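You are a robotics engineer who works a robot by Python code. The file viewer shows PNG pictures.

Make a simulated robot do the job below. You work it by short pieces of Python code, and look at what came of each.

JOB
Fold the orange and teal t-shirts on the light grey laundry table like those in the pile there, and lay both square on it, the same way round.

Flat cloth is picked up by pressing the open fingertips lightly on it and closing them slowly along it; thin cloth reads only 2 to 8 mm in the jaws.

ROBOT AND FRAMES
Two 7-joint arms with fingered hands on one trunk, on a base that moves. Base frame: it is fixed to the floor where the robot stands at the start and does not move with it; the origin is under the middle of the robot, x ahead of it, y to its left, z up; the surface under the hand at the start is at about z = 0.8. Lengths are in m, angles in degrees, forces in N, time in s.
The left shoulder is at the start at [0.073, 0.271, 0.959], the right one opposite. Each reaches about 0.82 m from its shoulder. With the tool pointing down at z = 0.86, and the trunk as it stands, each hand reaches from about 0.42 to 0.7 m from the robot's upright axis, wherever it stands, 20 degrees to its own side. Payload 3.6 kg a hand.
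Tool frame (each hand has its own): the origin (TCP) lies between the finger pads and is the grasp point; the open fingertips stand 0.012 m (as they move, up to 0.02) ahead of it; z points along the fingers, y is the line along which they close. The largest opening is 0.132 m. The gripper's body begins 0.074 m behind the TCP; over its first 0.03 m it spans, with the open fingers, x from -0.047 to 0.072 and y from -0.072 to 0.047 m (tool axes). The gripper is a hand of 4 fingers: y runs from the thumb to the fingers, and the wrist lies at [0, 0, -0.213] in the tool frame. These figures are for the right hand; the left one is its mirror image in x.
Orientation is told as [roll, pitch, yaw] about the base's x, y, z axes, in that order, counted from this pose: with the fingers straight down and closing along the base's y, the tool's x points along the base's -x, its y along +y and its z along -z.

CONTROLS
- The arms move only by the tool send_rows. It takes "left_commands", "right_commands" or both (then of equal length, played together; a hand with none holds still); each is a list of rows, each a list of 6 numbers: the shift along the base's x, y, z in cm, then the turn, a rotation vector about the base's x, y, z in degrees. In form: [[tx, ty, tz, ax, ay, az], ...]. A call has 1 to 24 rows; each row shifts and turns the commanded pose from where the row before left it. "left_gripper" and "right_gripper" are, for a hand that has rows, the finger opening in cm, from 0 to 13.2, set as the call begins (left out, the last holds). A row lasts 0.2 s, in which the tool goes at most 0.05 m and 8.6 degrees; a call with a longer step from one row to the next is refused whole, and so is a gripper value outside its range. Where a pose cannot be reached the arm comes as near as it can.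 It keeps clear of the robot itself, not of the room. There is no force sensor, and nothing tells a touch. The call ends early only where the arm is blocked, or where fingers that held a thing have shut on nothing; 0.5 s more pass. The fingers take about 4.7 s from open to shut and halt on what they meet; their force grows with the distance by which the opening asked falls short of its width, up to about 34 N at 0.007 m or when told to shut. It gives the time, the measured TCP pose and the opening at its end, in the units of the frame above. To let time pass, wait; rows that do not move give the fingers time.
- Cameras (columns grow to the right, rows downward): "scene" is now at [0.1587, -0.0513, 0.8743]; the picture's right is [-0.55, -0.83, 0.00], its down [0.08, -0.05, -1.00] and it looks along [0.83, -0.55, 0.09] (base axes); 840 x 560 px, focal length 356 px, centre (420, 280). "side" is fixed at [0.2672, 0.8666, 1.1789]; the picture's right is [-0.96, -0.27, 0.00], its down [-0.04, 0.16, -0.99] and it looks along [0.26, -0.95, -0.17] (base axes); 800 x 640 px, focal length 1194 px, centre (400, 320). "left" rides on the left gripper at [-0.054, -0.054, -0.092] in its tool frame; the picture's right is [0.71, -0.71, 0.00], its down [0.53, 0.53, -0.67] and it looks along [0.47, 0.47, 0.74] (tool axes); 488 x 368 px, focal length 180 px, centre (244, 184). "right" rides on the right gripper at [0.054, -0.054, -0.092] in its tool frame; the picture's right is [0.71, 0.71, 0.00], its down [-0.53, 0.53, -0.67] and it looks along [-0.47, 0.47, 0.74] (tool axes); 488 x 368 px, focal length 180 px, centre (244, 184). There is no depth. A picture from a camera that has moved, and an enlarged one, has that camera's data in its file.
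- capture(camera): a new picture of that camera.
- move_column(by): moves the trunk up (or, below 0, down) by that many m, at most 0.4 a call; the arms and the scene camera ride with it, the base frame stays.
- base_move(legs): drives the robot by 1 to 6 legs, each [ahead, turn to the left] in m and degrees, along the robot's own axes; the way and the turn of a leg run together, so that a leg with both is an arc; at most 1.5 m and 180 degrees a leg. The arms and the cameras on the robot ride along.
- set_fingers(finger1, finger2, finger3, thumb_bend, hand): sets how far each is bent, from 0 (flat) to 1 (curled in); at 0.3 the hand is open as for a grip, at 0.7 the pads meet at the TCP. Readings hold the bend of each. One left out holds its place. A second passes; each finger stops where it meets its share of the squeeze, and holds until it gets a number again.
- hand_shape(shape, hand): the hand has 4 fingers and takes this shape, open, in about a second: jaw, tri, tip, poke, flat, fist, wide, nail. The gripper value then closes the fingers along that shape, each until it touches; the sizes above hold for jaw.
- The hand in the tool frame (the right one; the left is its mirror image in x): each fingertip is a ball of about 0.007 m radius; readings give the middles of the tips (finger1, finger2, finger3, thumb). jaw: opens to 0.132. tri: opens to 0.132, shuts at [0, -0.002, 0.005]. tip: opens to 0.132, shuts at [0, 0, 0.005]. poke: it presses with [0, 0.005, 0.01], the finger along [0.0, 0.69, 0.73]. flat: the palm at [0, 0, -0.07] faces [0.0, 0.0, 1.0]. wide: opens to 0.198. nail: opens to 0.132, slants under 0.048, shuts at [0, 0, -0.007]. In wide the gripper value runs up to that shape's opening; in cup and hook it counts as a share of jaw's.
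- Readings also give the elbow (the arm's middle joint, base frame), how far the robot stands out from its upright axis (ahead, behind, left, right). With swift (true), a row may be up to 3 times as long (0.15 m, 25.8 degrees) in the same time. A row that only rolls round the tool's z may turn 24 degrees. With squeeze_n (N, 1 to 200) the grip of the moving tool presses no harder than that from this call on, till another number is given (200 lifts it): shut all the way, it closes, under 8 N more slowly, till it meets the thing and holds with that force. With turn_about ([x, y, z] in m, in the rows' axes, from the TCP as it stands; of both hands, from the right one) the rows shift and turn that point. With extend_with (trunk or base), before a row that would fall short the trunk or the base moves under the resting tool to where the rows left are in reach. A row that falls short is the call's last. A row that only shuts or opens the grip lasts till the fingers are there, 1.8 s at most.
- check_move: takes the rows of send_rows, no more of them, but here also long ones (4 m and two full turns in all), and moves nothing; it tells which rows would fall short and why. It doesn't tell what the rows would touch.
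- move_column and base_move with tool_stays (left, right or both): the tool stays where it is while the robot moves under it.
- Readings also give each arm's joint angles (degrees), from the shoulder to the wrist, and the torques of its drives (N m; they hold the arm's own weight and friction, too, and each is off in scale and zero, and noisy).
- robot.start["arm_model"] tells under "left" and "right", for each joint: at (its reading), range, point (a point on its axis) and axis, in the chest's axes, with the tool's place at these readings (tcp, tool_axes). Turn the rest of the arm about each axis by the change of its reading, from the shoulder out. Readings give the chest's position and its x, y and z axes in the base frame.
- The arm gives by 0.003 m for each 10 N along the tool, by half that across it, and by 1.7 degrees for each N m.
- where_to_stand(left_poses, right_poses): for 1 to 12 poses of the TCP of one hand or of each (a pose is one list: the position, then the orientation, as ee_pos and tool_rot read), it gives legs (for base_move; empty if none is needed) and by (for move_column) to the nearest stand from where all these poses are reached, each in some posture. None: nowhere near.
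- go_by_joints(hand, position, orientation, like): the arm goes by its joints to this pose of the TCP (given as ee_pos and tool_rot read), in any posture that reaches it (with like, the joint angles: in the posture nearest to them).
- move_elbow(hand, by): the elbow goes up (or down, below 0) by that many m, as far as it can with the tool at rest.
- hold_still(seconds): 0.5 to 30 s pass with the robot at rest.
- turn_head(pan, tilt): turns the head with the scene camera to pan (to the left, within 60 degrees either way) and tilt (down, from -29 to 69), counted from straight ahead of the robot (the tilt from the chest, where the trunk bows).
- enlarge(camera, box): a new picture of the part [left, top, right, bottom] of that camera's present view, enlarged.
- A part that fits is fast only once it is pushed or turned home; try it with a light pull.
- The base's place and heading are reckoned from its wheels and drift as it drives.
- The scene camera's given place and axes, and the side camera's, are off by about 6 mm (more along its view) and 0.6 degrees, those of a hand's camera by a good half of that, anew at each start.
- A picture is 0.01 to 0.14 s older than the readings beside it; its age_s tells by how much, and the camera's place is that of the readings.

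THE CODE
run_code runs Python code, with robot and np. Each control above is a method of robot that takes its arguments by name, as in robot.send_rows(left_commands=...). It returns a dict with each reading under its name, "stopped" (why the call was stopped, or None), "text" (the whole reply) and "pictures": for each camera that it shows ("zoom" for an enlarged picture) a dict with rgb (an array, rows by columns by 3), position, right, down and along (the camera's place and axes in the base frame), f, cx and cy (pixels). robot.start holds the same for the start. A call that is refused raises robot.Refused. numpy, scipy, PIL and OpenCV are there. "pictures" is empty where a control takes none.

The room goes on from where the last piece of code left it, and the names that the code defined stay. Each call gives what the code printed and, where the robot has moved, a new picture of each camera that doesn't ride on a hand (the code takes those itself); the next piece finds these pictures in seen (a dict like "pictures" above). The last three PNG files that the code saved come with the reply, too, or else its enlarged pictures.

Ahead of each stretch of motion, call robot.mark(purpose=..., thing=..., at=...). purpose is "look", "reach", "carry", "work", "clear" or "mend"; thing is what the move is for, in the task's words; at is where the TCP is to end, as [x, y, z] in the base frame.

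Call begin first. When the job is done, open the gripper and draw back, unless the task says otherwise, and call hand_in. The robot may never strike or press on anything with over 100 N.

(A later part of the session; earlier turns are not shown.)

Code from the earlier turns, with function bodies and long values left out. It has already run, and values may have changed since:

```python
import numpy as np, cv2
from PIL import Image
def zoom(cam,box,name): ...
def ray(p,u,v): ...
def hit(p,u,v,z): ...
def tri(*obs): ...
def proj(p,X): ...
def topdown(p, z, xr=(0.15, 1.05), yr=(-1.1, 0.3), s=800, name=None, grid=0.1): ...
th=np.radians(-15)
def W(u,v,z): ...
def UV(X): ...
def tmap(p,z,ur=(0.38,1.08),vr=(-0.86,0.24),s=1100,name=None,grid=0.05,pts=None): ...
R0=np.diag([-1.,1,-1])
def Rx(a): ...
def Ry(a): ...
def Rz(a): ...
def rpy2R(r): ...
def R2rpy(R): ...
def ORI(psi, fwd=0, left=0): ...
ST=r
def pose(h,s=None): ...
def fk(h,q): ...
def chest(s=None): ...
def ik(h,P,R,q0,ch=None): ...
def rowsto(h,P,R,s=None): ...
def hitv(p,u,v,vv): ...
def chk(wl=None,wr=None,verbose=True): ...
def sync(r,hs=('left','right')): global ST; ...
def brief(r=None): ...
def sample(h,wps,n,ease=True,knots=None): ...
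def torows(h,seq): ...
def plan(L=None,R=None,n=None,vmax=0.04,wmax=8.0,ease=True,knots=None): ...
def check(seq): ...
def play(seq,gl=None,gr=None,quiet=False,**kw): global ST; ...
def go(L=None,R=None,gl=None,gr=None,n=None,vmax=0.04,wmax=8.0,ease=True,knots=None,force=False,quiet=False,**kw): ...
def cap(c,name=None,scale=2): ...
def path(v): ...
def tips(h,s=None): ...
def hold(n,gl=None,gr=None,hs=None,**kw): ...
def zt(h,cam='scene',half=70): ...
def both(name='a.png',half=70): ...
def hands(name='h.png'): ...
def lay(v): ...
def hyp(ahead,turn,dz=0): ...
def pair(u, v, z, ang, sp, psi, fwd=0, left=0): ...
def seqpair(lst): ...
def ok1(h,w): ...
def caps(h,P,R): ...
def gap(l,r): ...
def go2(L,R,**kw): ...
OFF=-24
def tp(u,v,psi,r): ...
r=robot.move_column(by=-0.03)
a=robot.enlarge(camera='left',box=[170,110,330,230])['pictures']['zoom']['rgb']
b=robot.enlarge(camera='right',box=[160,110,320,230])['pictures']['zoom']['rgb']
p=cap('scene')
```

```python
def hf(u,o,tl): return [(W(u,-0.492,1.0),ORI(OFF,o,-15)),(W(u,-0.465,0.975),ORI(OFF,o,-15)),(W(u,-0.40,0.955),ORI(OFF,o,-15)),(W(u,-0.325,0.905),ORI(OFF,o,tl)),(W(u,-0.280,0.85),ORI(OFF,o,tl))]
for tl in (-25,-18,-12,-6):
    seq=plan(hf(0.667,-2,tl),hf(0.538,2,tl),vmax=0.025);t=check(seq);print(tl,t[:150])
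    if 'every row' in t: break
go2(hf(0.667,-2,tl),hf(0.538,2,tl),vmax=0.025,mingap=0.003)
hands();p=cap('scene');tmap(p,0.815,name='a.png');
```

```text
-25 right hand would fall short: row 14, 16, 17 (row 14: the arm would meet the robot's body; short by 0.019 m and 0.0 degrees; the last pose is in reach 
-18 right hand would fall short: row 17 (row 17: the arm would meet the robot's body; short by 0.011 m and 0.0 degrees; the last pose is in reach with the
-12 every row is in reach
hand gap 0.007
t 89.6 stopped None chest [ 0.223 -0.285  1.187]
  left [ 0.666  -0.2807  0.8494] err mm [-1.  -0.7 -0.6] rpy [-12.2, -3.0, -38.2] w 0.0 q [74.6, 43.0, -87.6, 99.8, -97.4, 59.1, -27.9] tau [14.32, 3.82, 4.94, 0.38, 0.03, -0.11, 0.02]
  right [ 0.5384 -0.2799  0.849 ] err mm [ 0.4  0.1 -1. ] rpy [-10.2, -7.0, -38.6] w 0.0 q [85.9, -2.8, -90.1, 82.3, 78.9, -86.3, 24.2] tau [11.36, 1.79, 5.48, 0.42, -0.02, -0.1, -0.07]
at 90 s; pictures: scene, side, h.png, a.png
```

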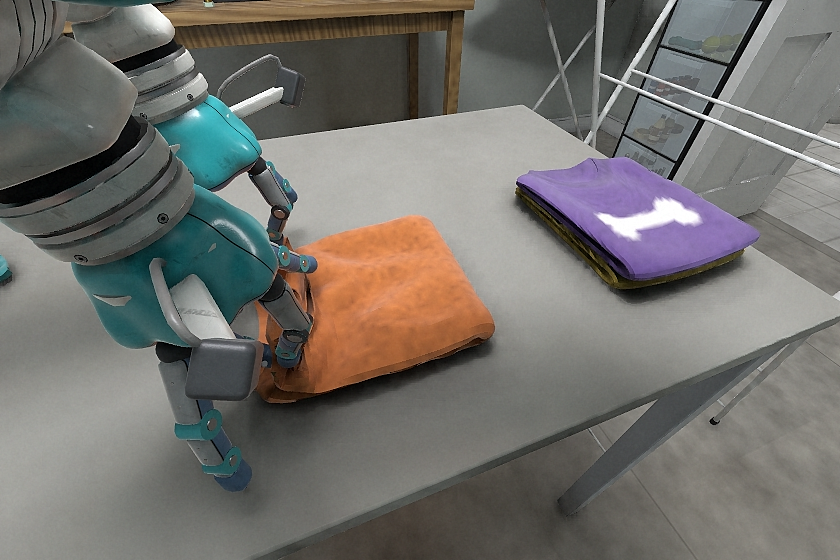

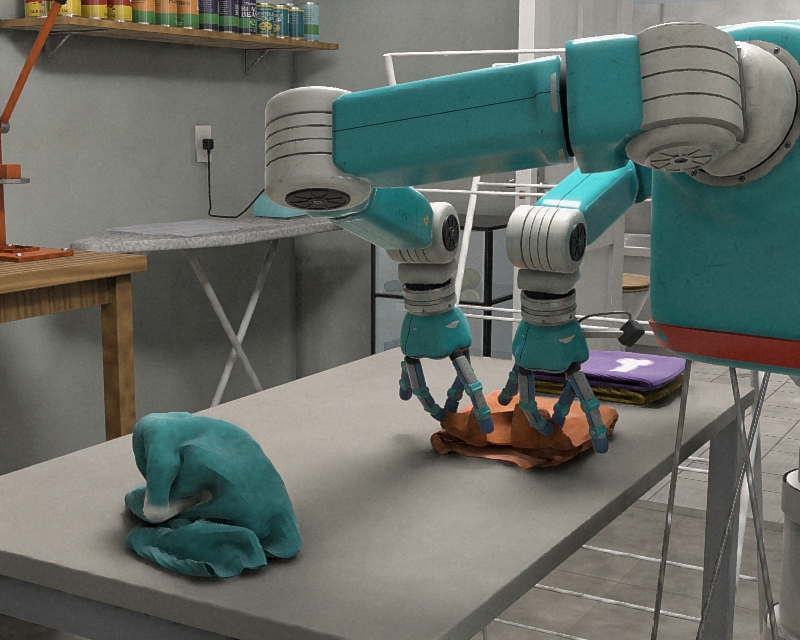

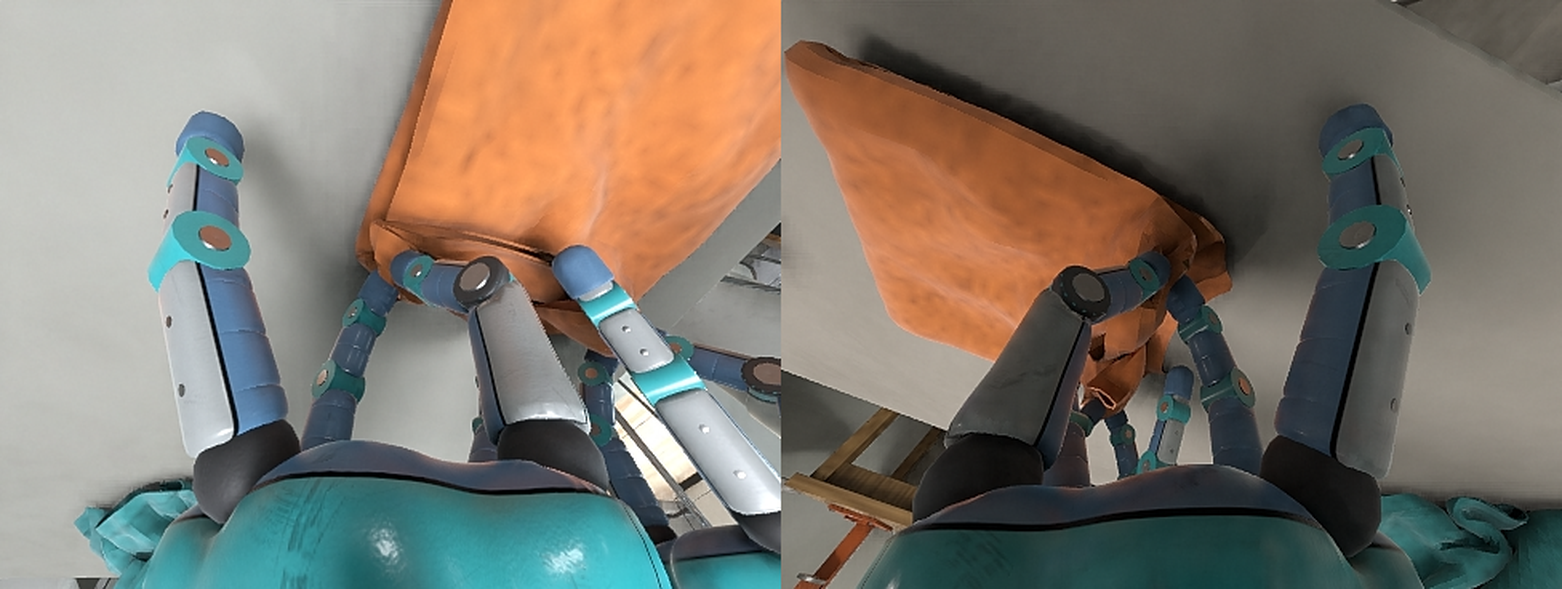

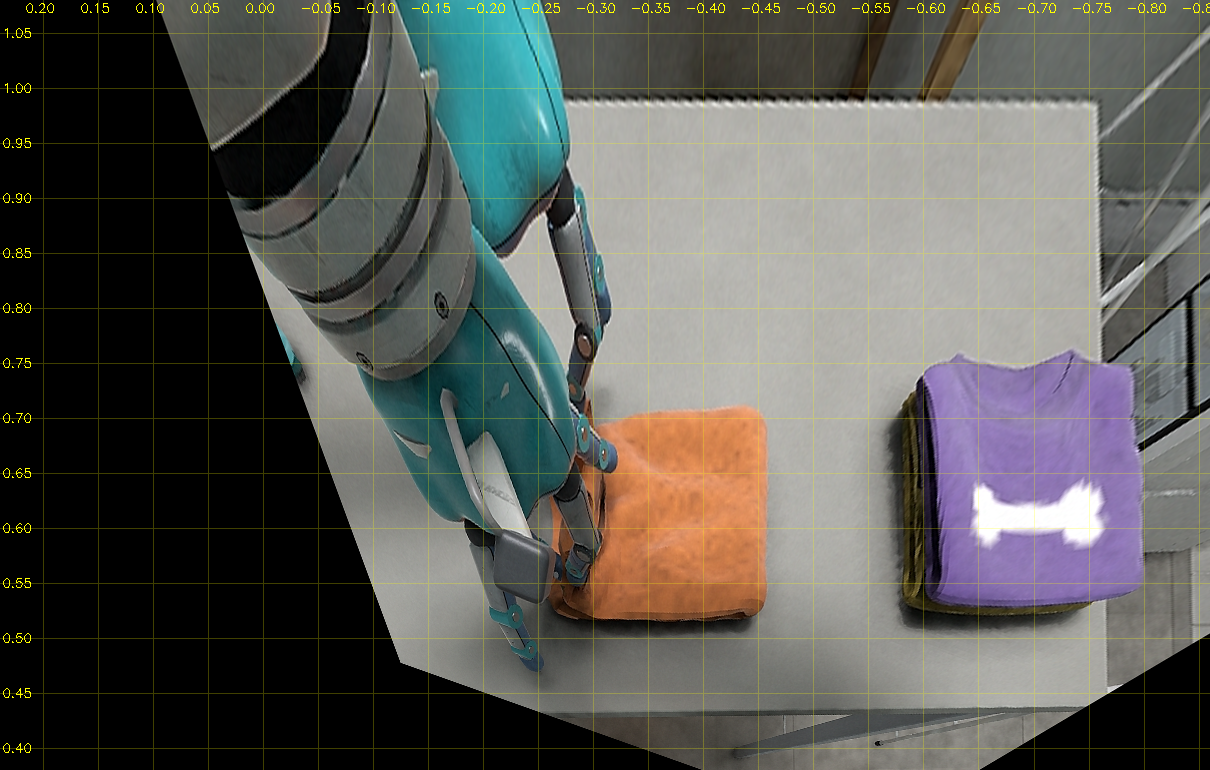

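```python
robot.mark(purpose="clear",thing="orange t-shirt",at=W(0.535,-0.28,0.92).tolist())
def rl(u,o): return [(W(u,-0.258,0.840),ORI(OFF,o,-2)),(W(u,-0.226,0.836),ORI(OFF,o,8))]
go2(rl(0.669,-2),rl(0.539,2),gl=3,gr=3,n=9,quiet=True,mingap=0.003)
def up(u,o): return [(W(u,-0.220,0.865),ORI(OFF,o,10)),(W(u,-0.27,0.915),ORI(OFF,o,8))]
go2(up(0.672,-2),up(0.536,2),vmax=0.025,mingap=0.003)
hands();p=cap('scene');tmap(p,0.82,name='a.png');zoom('side',[410,370,640,490],'b.png');
```

```text
hand gap 0.008
hand gap 0.011
t 93.7 stopped None chest [ 0.223 -0.285  1.186]
  left [ 0.671  -0.27    0.9149] err mm [-1.  -0.  -0.1] rpy [6.7, 4.9, -38.9] w 0.0304 q [88.1, 35.9, -89.9, 93.8, -86.9, 80.9, -26.4] tau [15.4, 3.72, 4.87, -0.82, 0.05, 0.12, 0.04]
  right [ 0.5369 -0.2697  0.9146] err mm [ 0.9  0.3 -0.4] rpy [8.3, 1.5, -38.9] w 0.0316 q [84.0, 11.5, -79.8, 100.0, 78.3, -77.0, 25.4] tau [12.68, 1.65, 6.3, 0.53, 0.14, -0.06, -0.06]
at 94 s; pictures: scene, side, h.png, a.png, b.png
```

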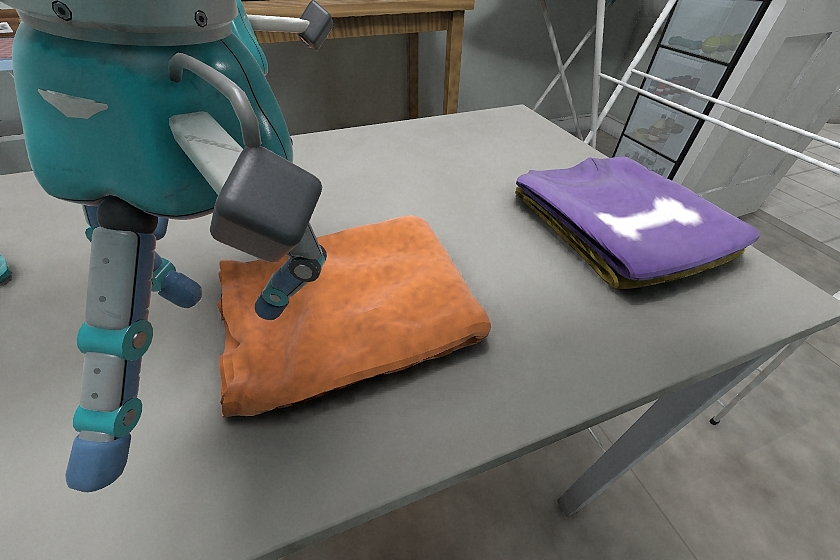

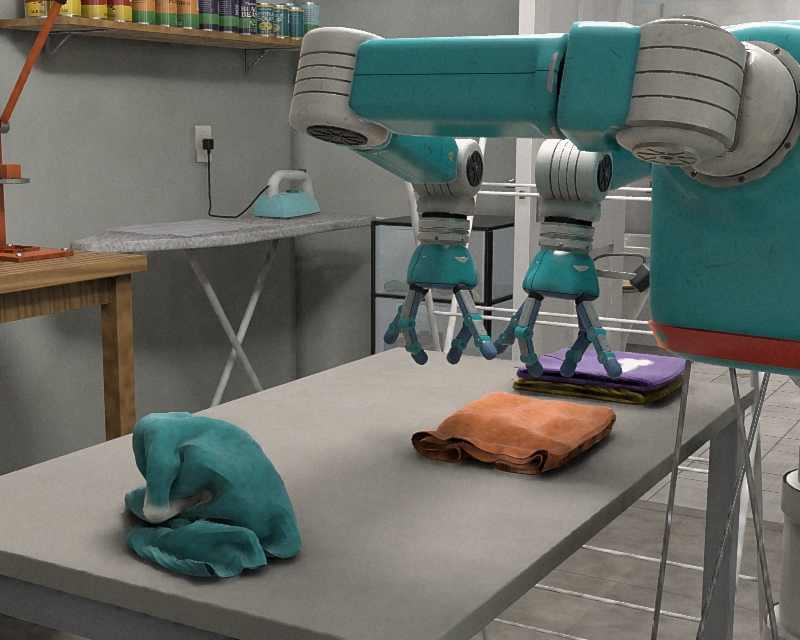

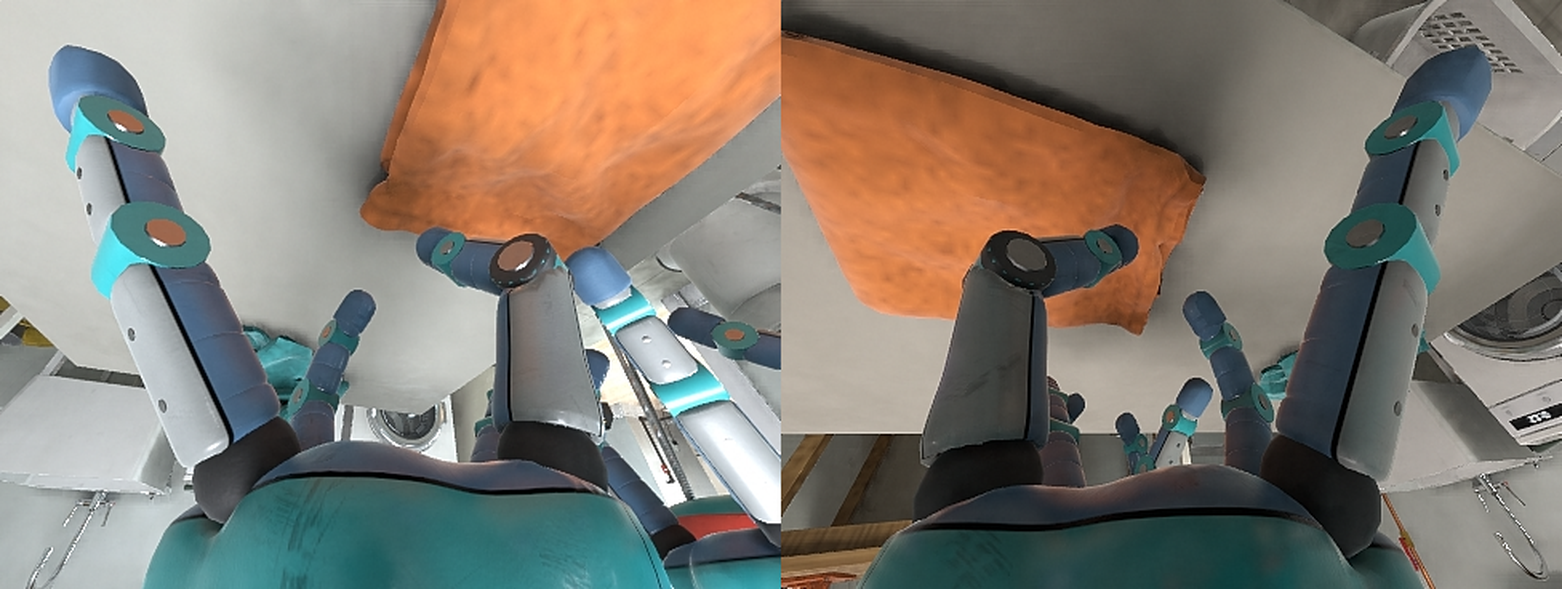

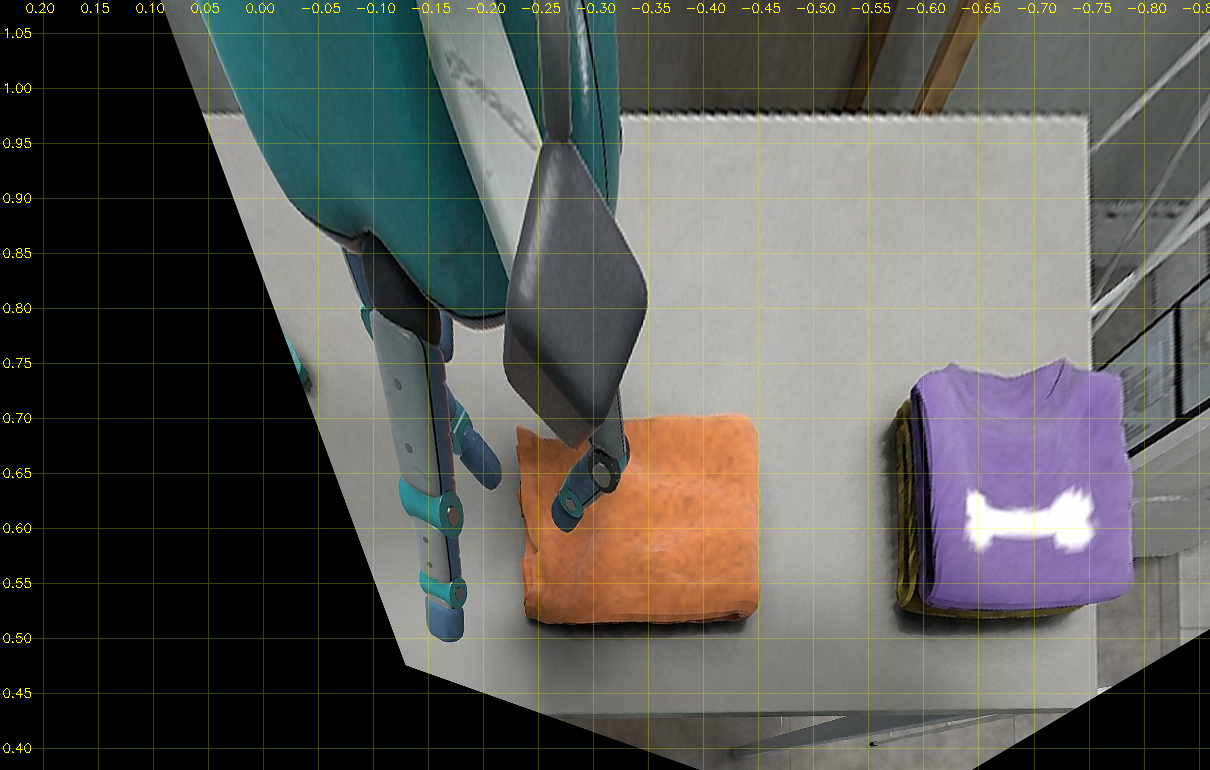

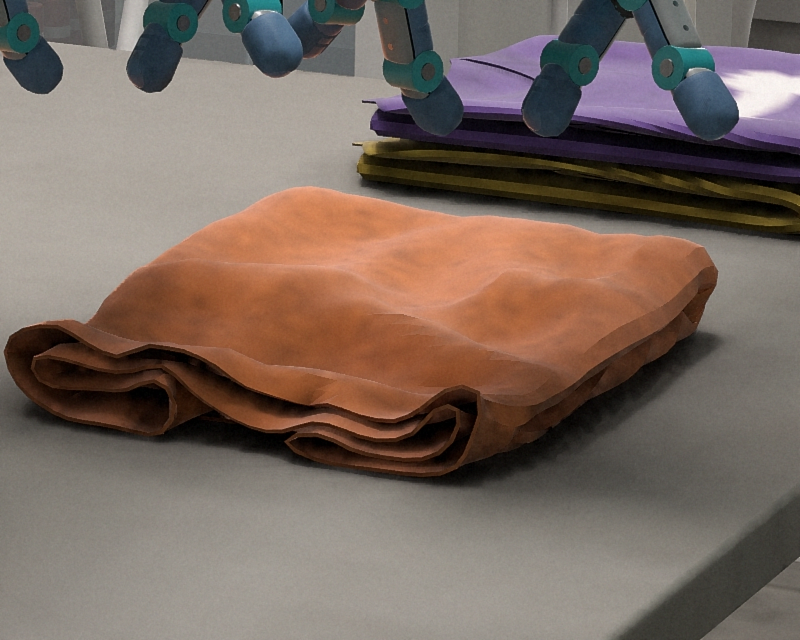

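```python
# room between the front-left strut and the table edge, from two side pictures
def strut_line(pa,pb):
    o,d1=ray(seen['side'],*pa);_,d2=ray(seen['side'],*pb);n=UV(np.cross(d1,d2));o=UV(o);return n,n@o
A=[];b=[]
for (pa,pb),axp,hd in [(((702,335),(668,640)),(0.239,-0.297),0.2),(((690,330),(661,640)),(0.221,-0.284),-13.4),(((731,265),(680,640)),(0.208,-0.294),-2.6)]:
    n,c=strut_line(pa,pb);M=Rz(hd)[:2,:2];A.append(n[:2]@M);b.append(c-n[2]*0.79-n[:2]@np.array(axp))
print(np.linalg.lstsq(np.array(A),np.array(b),rcond=None)[0])
robot.mark(purpose="reach",thing="orange t-shirt",at=W(0.541,-0.441,0.815).tolist())
r=robot.base_move(legs=[[-0.012,-26.5]]);sync(r);print(r['stopped'],r['robot x, y, heading']);brief()
p=cap('scene');tmap(p,0.815,name='a.png');hands();
```

```text
[0.12483553 0.12703828]
None [0.1491, -0.3072, -54.9]
t 96.0 stopped None chest [ 0.225 -0.264  1.186]
  left [ 0.6325 -0.4507  0.9148] err mm [0. 0. 0.] rpy [6.7, 4.9, -65.4] w 0.0302 q [88.1, 35.8, -89.9, 93.8, -86.9, 80.9, -26.3] tau [15.21, 4.4, 4.73, -0.21, -0.05, 0.05, 0.07]
  right [ 0.5117 -0.3909  0.9143] err mm [0. 0. 0.] rpy [8.3, 1.4, -65.3] w 0.0316 q [84.0, 11.6, -79.9, 100.2, 78.2, -77.1, 25.6] tau [12.29, 1.72, 6.21, 1.14, 0.01, 0.02, 0.02]
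at 96 s; pictures: scene, side, a.png, h.png
```

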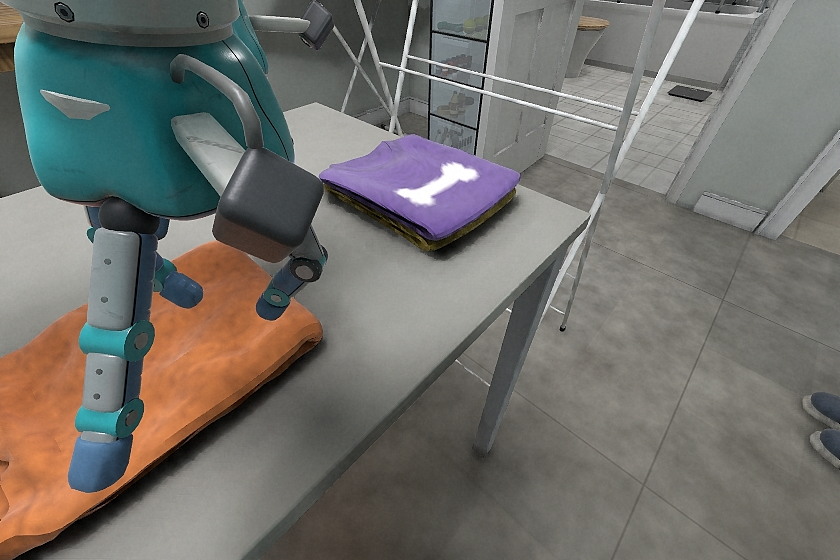

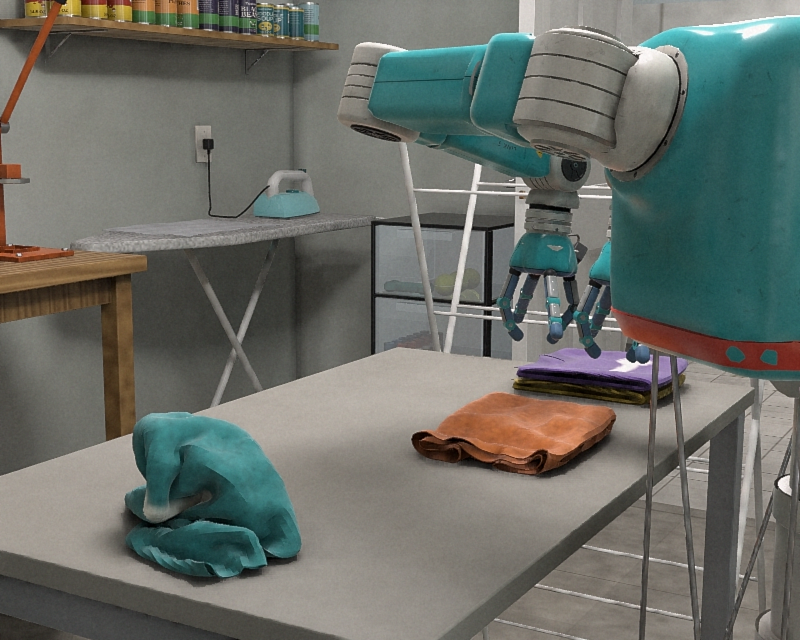

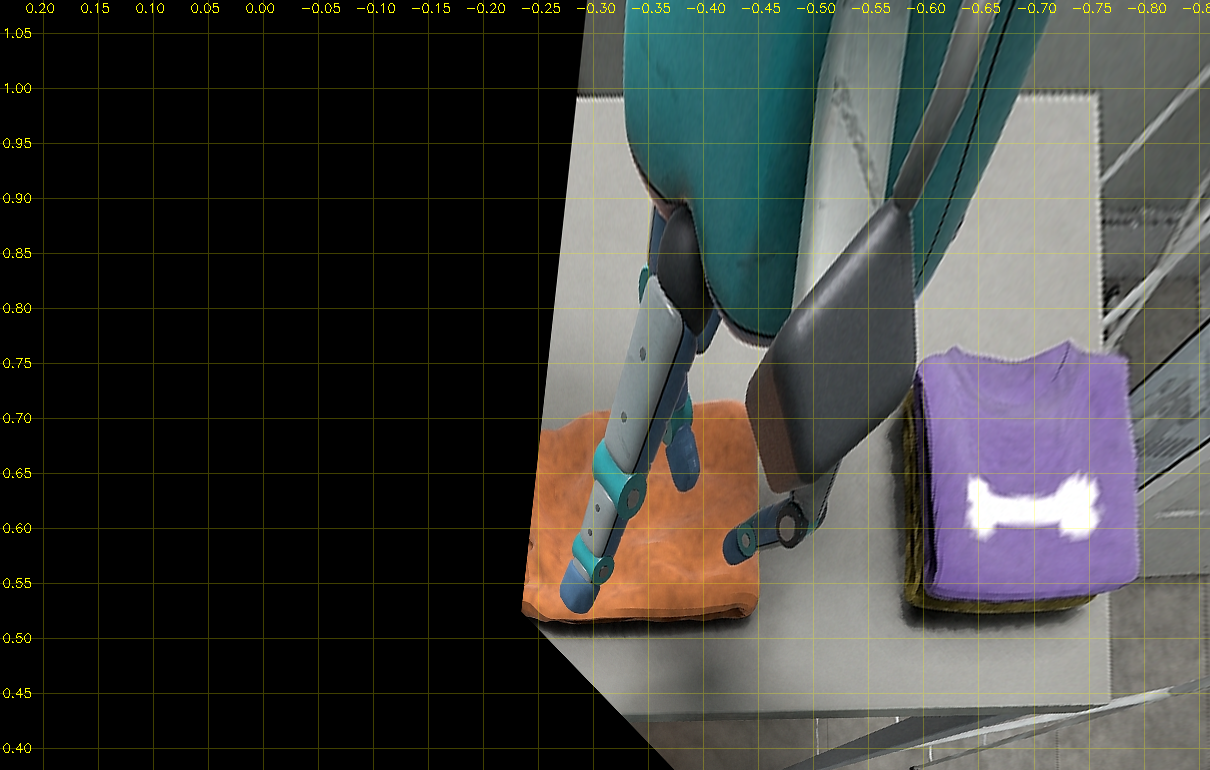

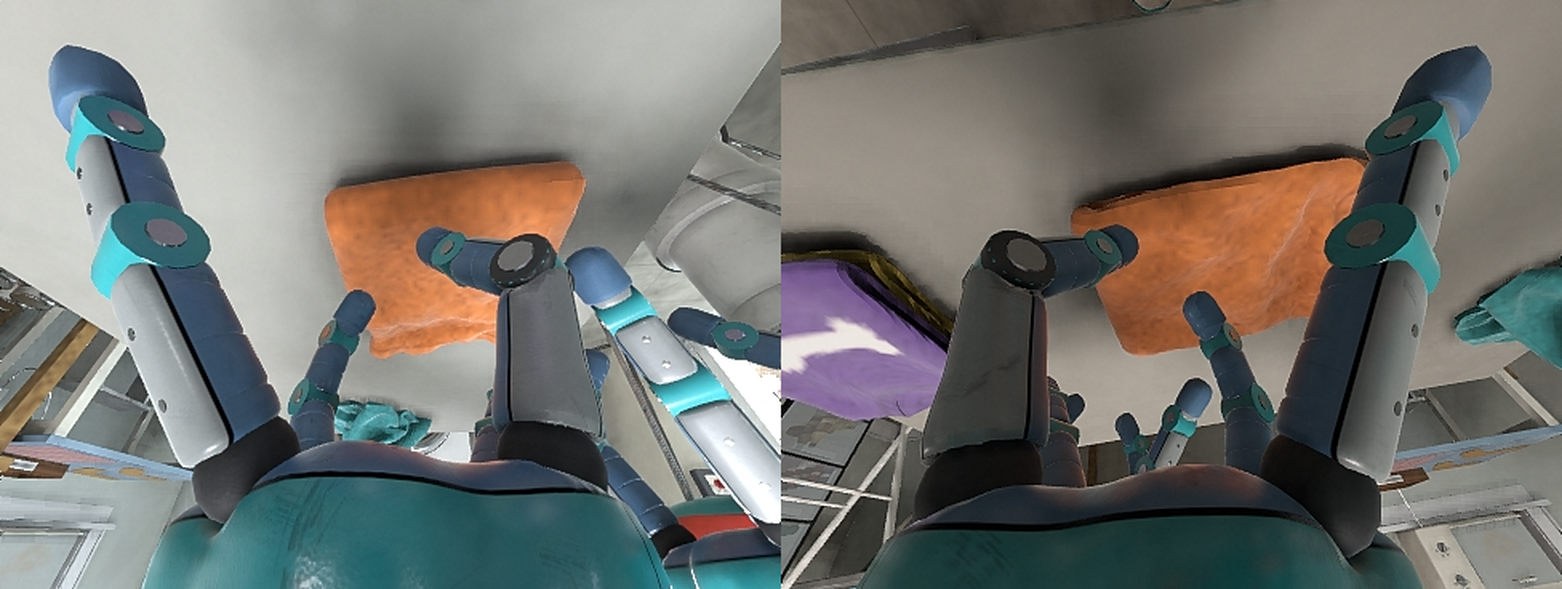

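```python
hl=cap('left');hr=cap('right')
pts=tp(0.668,-0.441,OFF,0.023)+tp(0.541,-0.441,OFF,0.023)
a=tmap(hl,0.815,ur=(0.48,0.75),vr=(-0.52,-0.27),s=2200,grid=0.05,pts=pts);b=tmap(hr,0.815,ur=(0.48,0.75),vr=(-0.52,-0.27),s=2200,grid=0.05,pts=pts)
Image.fromarray(np.hstack([a,b])).save('a.png')
def PR(u,v,z,ang,sp,tilt,out=2,off=None,ex=(0,0)):
    # a pair of hands; ang: direction from right to left hand; tilt: wrists lean to the thumbs' side
    off=OFF if off is None else off
    d=np.array([np.cos(np.radians(ang)),np.sin(np.radians(ang))])*sp/2;B=Rz(np.degrees(th))@Ry(-ex[0])@Rx(ex[1])@Rz(ang)
    return (W(u+d[0],v+d[1],z),B@Ry(out)@Rz(off)@Rx(tilt)@R0),(W(u-d[0],v-d[1],z),B@Ry(-out)@Rz(off)@Rx(tilt)@R0)
path=[PR(0.6045,-0.441,0.86,0,0.127,12),PR(0.6045,-0.441,0.815,0,0.127,12),PR(0.6045,-0.43,0.93,0,0.129,4),PR(0.61,-0.44,1.06,5,0.129,0),PR(0.67,-0.56,1.09,45,0.129,-15),PR(0.745,-0.665,1.08,90,0.129,-35),PR(0.63,-0.665,0.96,90,0.129,-30),PR(0.54,-0.665,0.87,90,0.129,-25),PR(0.50,-0.665,0.87,90,0.129,-10),PR(0.50,-0.665,0.95,90,0.129,-10)]
print([round(gap(*x),3) for x in path]);chk(*seqpair(path))
```

```text
[np.float64(0.002), np.float64(0.002), np.float64(0.006), np.float64(0.008), np.float64(0.003), np.float64(0.002), np.float64(0.002), np.float64(0.002), np.float64(0.004), np.float64(0.004)]
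every row is in reach
at 96 s; pictures: scene, side, a.png
```

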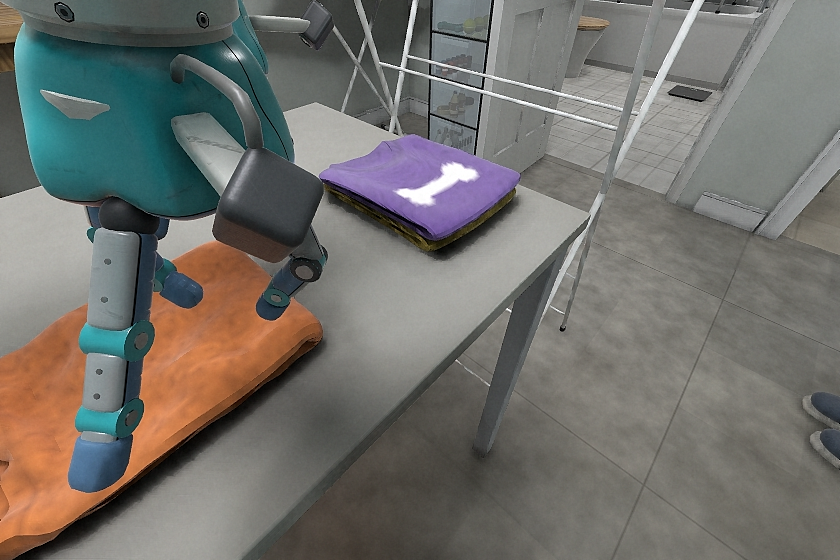

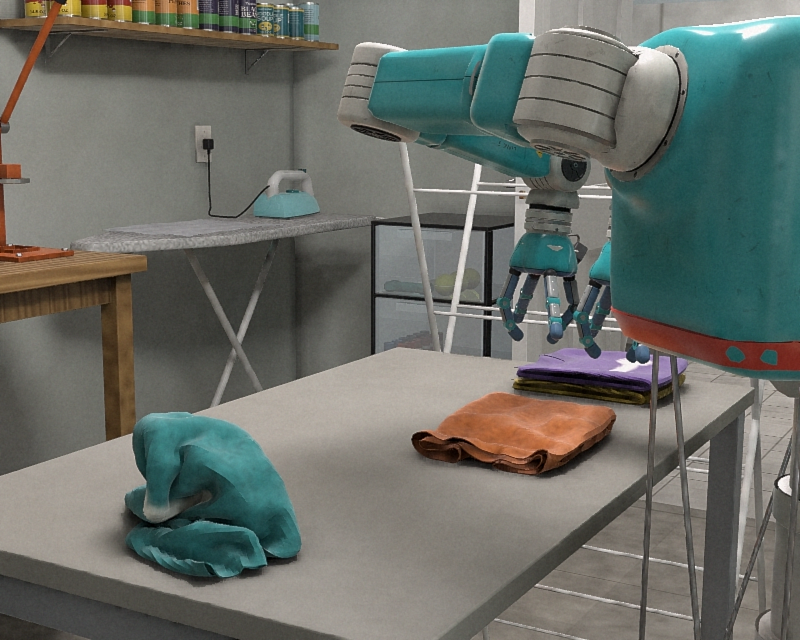

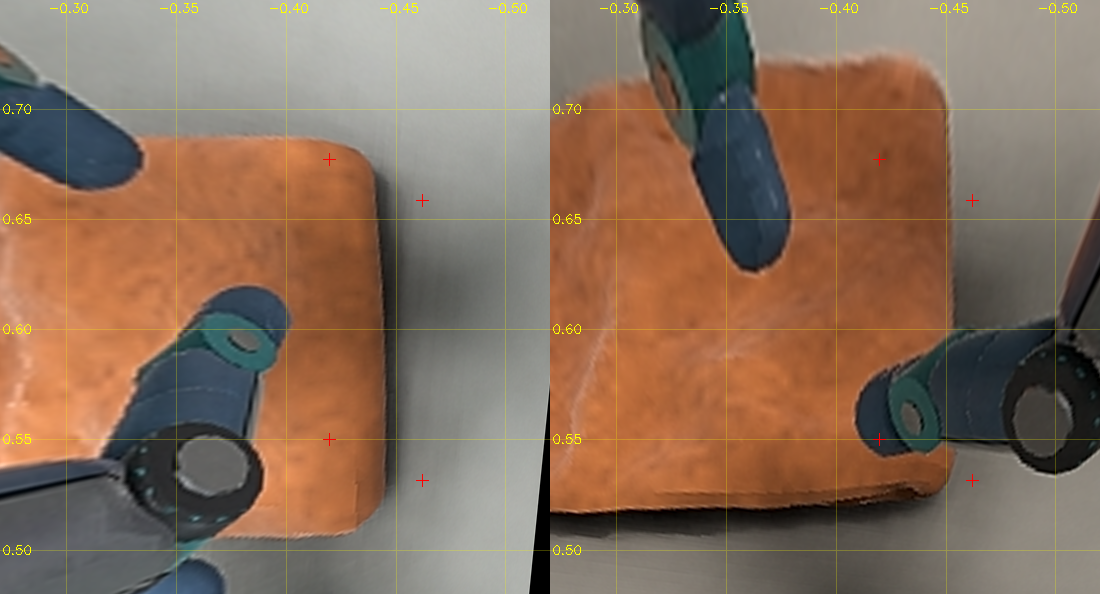

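```python
for o in (-24,-28,-32):
    print(o,[round(gap(*PR(0.603,-0.44,0.82,0,0.128,t,out,o)),4) for out in (2,3,4) for t in (12,-30)])
OFF=-28
L,Rr=seqpair([PR(0.603,-0.436,0.865,0,0.130,12,3),PR(0.603,-0.436,0.8145,0,0.128,12,3)])
Rr[1]=(Rr[1][0]-[0,0,0.002],Rr[1][1])
go2(L,Rr,gl=3.8,gr=3.8,vmax=0.018,mingap=0.002)
print(ST['left_fingertips'],ST['right_fingertips'])
hands();zoom('side',[440,340,660,470],'b.png');
```

```text
-24 [np.float64(0.0027), np.float64(0.0008), np.float64(0.0028), np.float64(0.0012), np.float64(0.0031), np.float64(0.0017)]
-28 [np.float64(0.0004), np.float64(-0.0026), np.float64(0.0006), np.float64(-0.0022), np.float64(0.0008), np.float64(-0.0017)]
-32 [np.float64(0.0012), np.float64(-0.0026), np.float64(0.0014), np.float64(-0.0022), np.float64(0.0017), np.float64(-0.0017)]
Traceback (most recent call last):
  File "code42", line 7, in <module>
    go2(L,Rr,gl=3.8,gr=3.8,vmax=0.018,mingap=0.002)
    ~~~^^^^^^^^^^^^^^^^^^^^^^^^^^^^^^^^^^^^^^^^^^^^
  File "code32", line 17, in go2
    if g<kw.pop('mingap',0.004): raise RuntimeError(f'hands too close {g:.3f}')
                                 ^^^^^^^^^^^^^^^^^^^^^^^^^^^^^^^^^^^^^^^^^^^^^^
RuntimeError: hands too close 0.001
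at 96 s; pictures: none, as the robot has not moved
```

```python
best=None
for o in (-10,-12,-14,-16,-18,-20,-22):
    g=[round(float(gap(*PR(0.603,-0.44,0.82,0,0.129,t,2,o))),4) for t in (12,0,-30)];print(o,g)
    if best is None or min(g)>best[0]: best=(min(g),o)
OFF=best[1];print(OFF)
L,Rr=seqpair([PR(0.603,-0.435,0.865,0,0.132,12,2),PR(0.603,-0.435,0.8145,0,0.129,12,2)])
Rr[1]=(Rr[1][0]-[0,0,0.002],Rr[1][1])
go2(L,Rr,gl=3.8,gr=3.8,vmax=0.018,mingap=0.002)
print(ST['left_fingertips'],ST['right_fingertips'])
hands();zoom('side',[440,340,660,470],'b.png');
```

```text
-10 [0.0022, 0.0029, -0.0004]
-12 [0.0067, 0.0074, 0.0034]
-14 [0.0104, 0.01, 0.0075]
-16 [0.009, 0.009, 0.0115]
-18 [0.0075, 0.0086, 0.0098]
-20 [0.0065, 0.0079, 0.0071]
-22 [0.0049, 0.0076, 0.0042]
-16
hand gap 0.008
t 99.0 stopped None chest [ 0.224 -0.264  1.187]
  left [ 0.6667 -0.4361  0.817 ] err mm [-0.8 -1.1  2.5] rpy [11.2, 1.9, -31.1] w 0.0388 q [79.0, 31.3, -95.1, 80.8, -91.5, 75.7, -0.8] tau [11.91, 3.48, 2.06, -0.01, -0.17, -0.04, 0.03]
  right [ 0.5386 -0.4356  0.8149] err mm [ 0.1 -0.6  2.4] rpy [12.3, -2.0, -31.1] w 0.0398 q [73.6, 12.8, -86.1, 86.3, 75.9, -64.7, -25.4] tau [11.4, 0.21, 3.99, 1.56, 0.29, -0.01, 0.04]
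[[-0.0964, -0.0003, -0.0107], [-0.0002, 0.0266, 0.0045], [0.0931, -0.0001, -0.0055], [0.0003, -0.0235, 0.0036]] [[0.0929, 0.0001, -0.0058], [-0.0002, 0.0256, 0.0052], [-0.0916, 0.0003, -0.0062], [0.0001, -0.0253, 0.0042]]
at 100 s; pictures: scene, side, h.png, b.png
```

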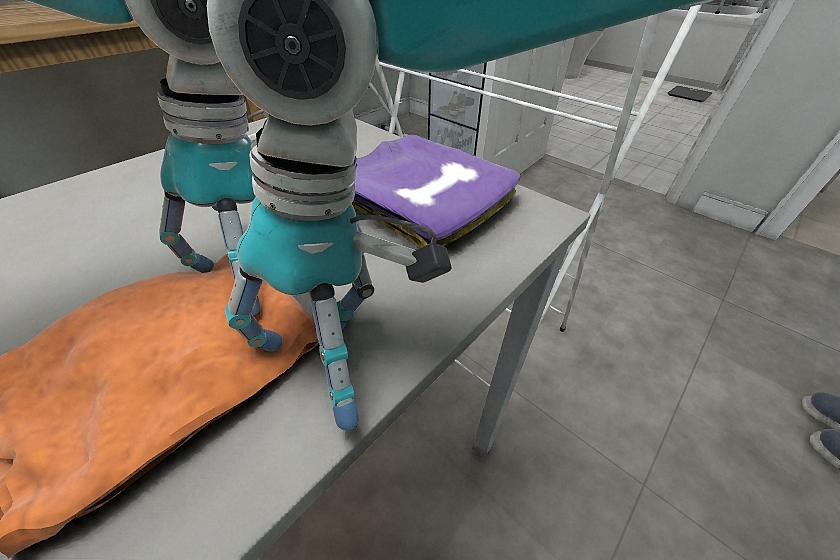

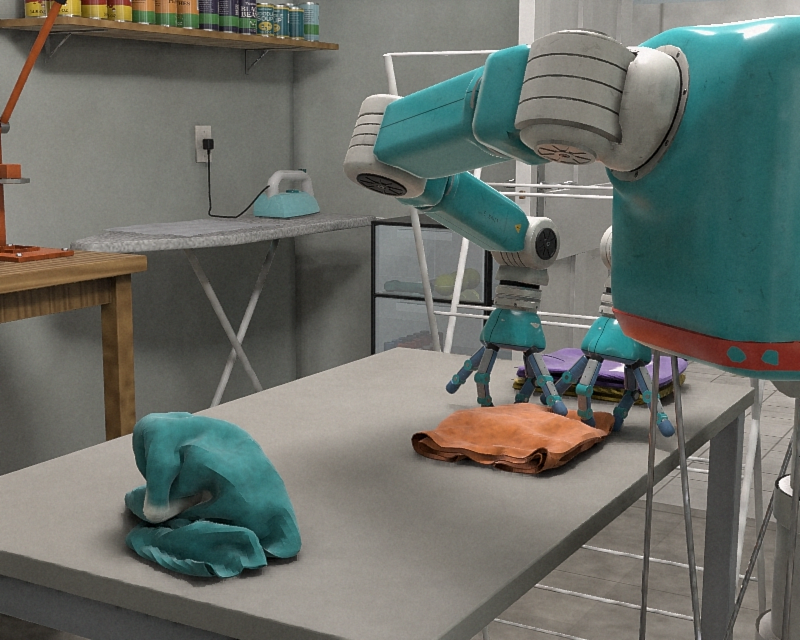

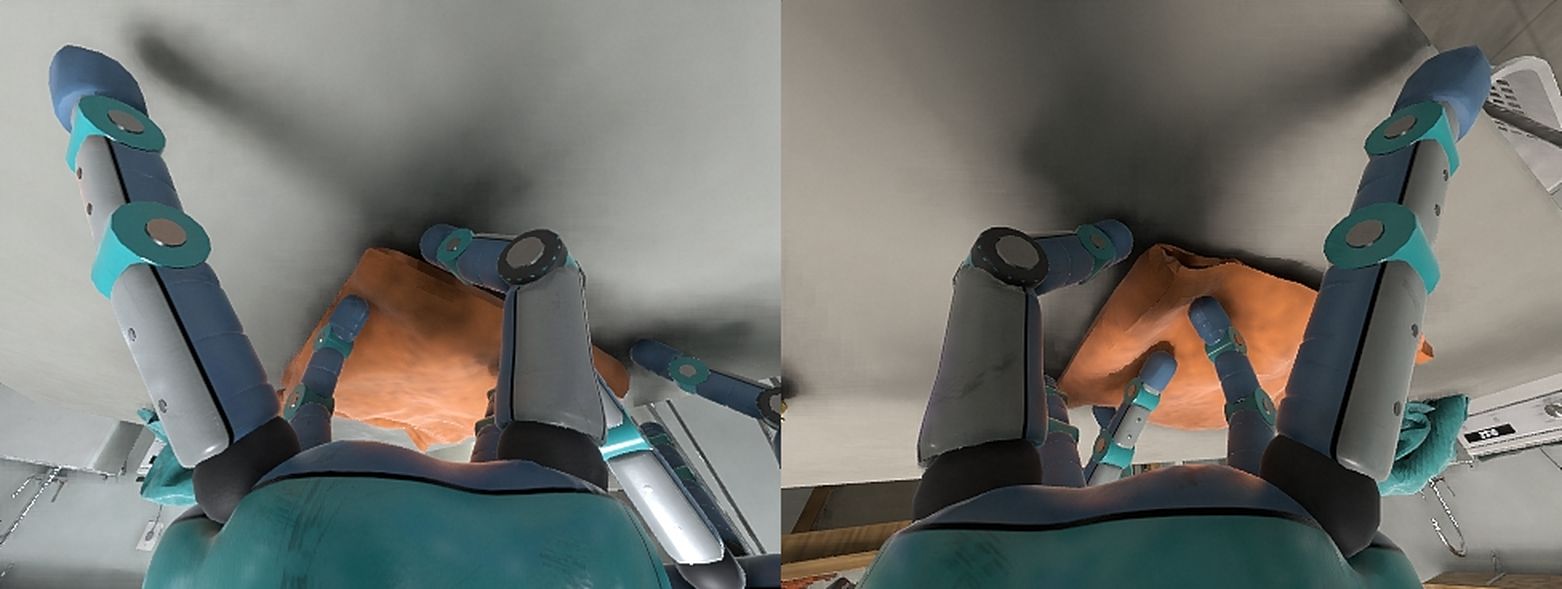

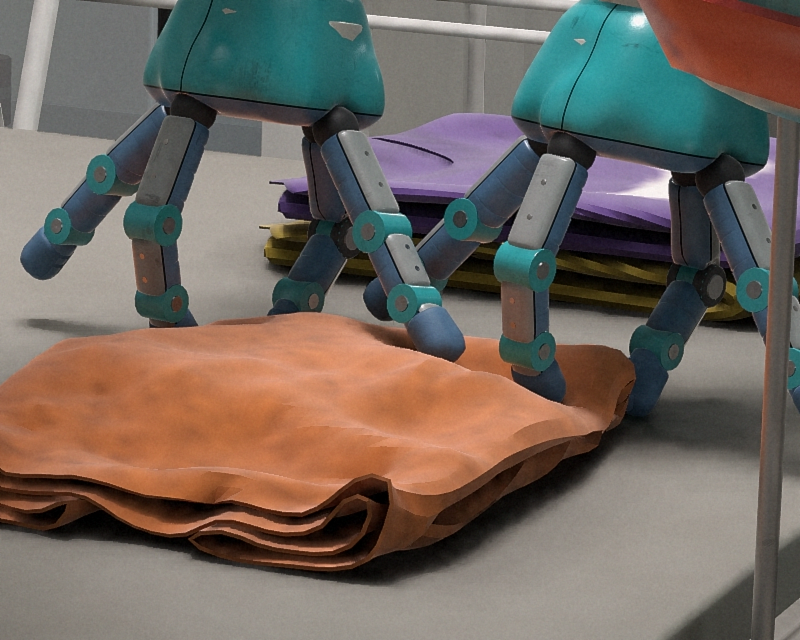

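```python
L,Rr=seqpair([PR(0.606,-0.417,0.813,0,0.129,12,2)]);Rr[0]=(Rr[0][0]-[0,0,0.002],Rr[0][1])
go2(L,Rr,gl=0,gr=0,n=7,ease=False,quiet=True,mingap=0.002)
hold(1,0,0)
def hz(name='a.png'):
    a=robot.enlarge(camera='left',box=[150,95,350,245])['pictures']['zoom']['rgb'];b=robot.enlarge(camera='right',box=[140,95,340,245])['pictures']['zoom']['rgb']
    Image.fromarray(np.hstack([a,b])).resize((1464,552),Image.LANCZOS).save(name)
hz();zoom('side',[440,340,660,470],'b.png');
```

```text
hand gap 0.009
t 102.9 stopped None chest [ 0.224 -0.264  1.186]
  left [ 0.6692 -0.4183  0.8154] err mm [-1.3 -1.3  2.4] rpy [11.3, 2.2, -31.1] w 0.0098 q [78.5, 34.3, -95.6, 84.8, -92.1, 75.1, 0.1] tau [13.0, 4.36, 2.44, -0.87, -0.3, 0.08, -0.03]
  right [ 0.5425 -0.4161  0.8138] err mm [1.  0.9 2.8] rpy [12.8, -2.1, -31.1] w 0.0047 q [74.4, 10.0, -86.8, 84.9, 76.1, -63.8, -23.8] tau [10.53, 1.31, 3.56, 0.96, 0.18, -0.48, -0.05]
at 103 s; pictures: scene, side, a.png, b.png
```

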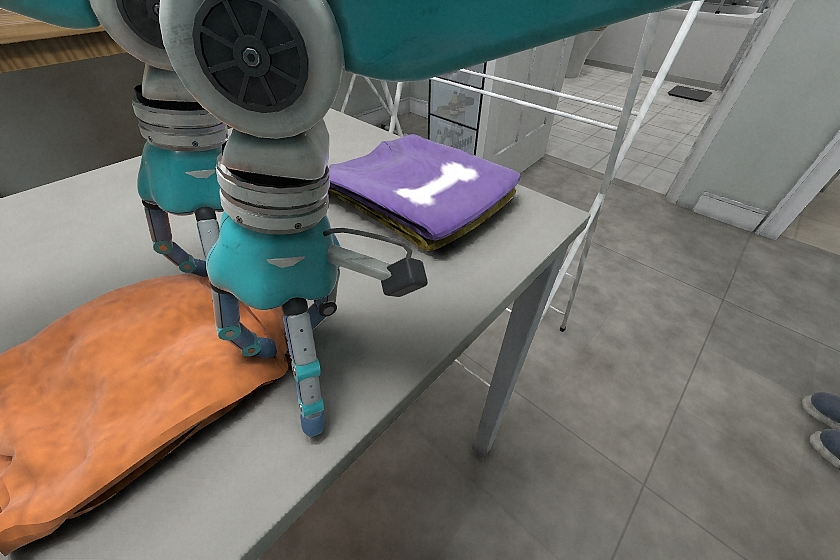

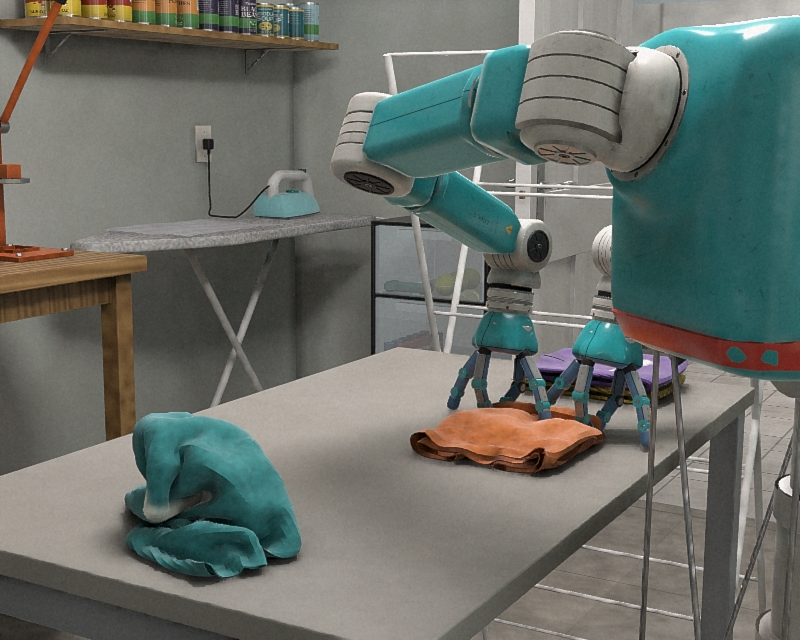

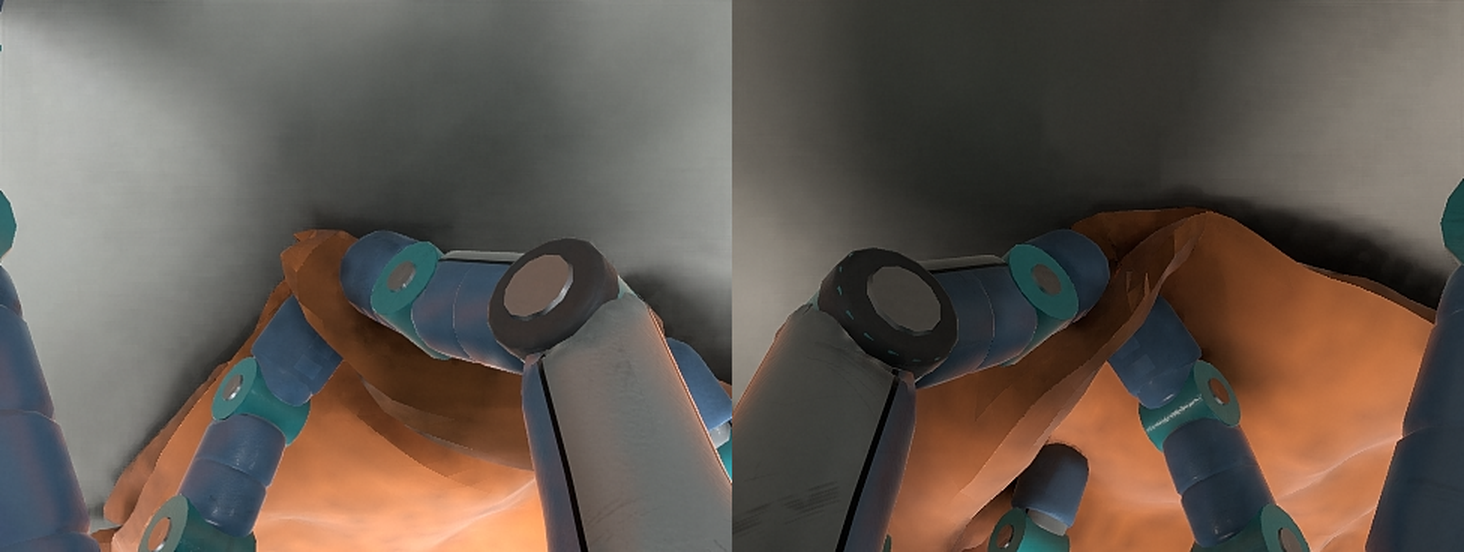

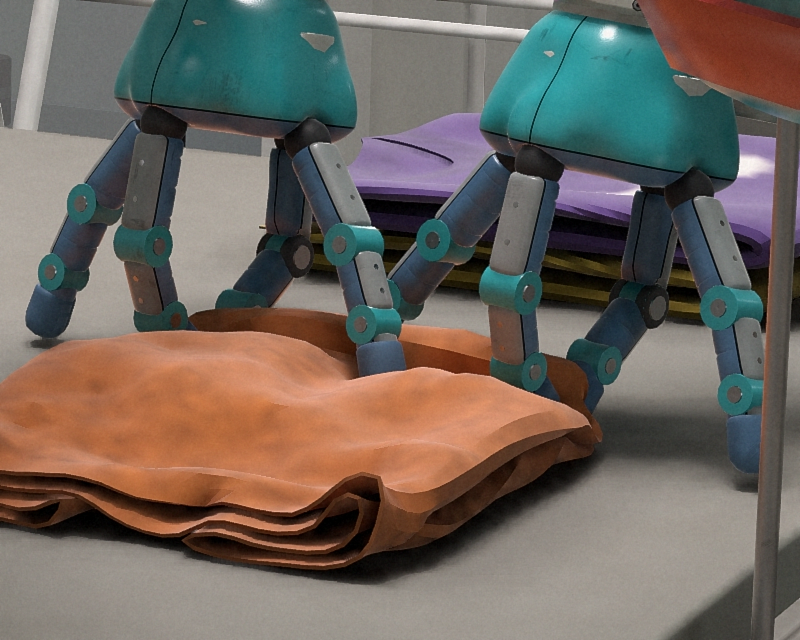

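```python
robot.mark(purpose="carry",thing="orange t-shirt",at=W(0.54,-0.735,0.87).tolist())
go2(*seqpair([PR(0.606,-0.413,0.85,0,0.129,12,2),PR(0.608,-0.40,0.95,0,0.130,5,2),PR(0.62,-0.43,1.065,8,0.130,0,2)]),vmax=0.022,mingap=0.002)
hl,hr=hands();
```

```text
hand gap 0.009
t 106.6 stopped None chest [ 0.225 -0.264  1.187]
  left [ 0.6841 -0.4206  1.065 ] err mm [-0.3  0.4 -0. ] rpy [-0.6, 2.2, -23.0] w 0.0096 q [97.0, 54.7, -80.7, 98.9, -73.3, 85.9, 5.1] tau [14.96, 4.13, 5.08, -1.65, 0.01, 0.06, -0.01]
  right [ 0.5566 -0.4385  1.0652] err mm [0.9 0.6 0.2] rpy [0.7, -1.9, -23.1] w 0.0045 q [100.4, 14.3, -68.6, 85.9, 96.4, -92.6, -29.6] tau [13.34, 4.21, 5.83, -0.45, 0.09, -0.15, -0.01]
at 108 s; pictures: scene, side, h.png
```

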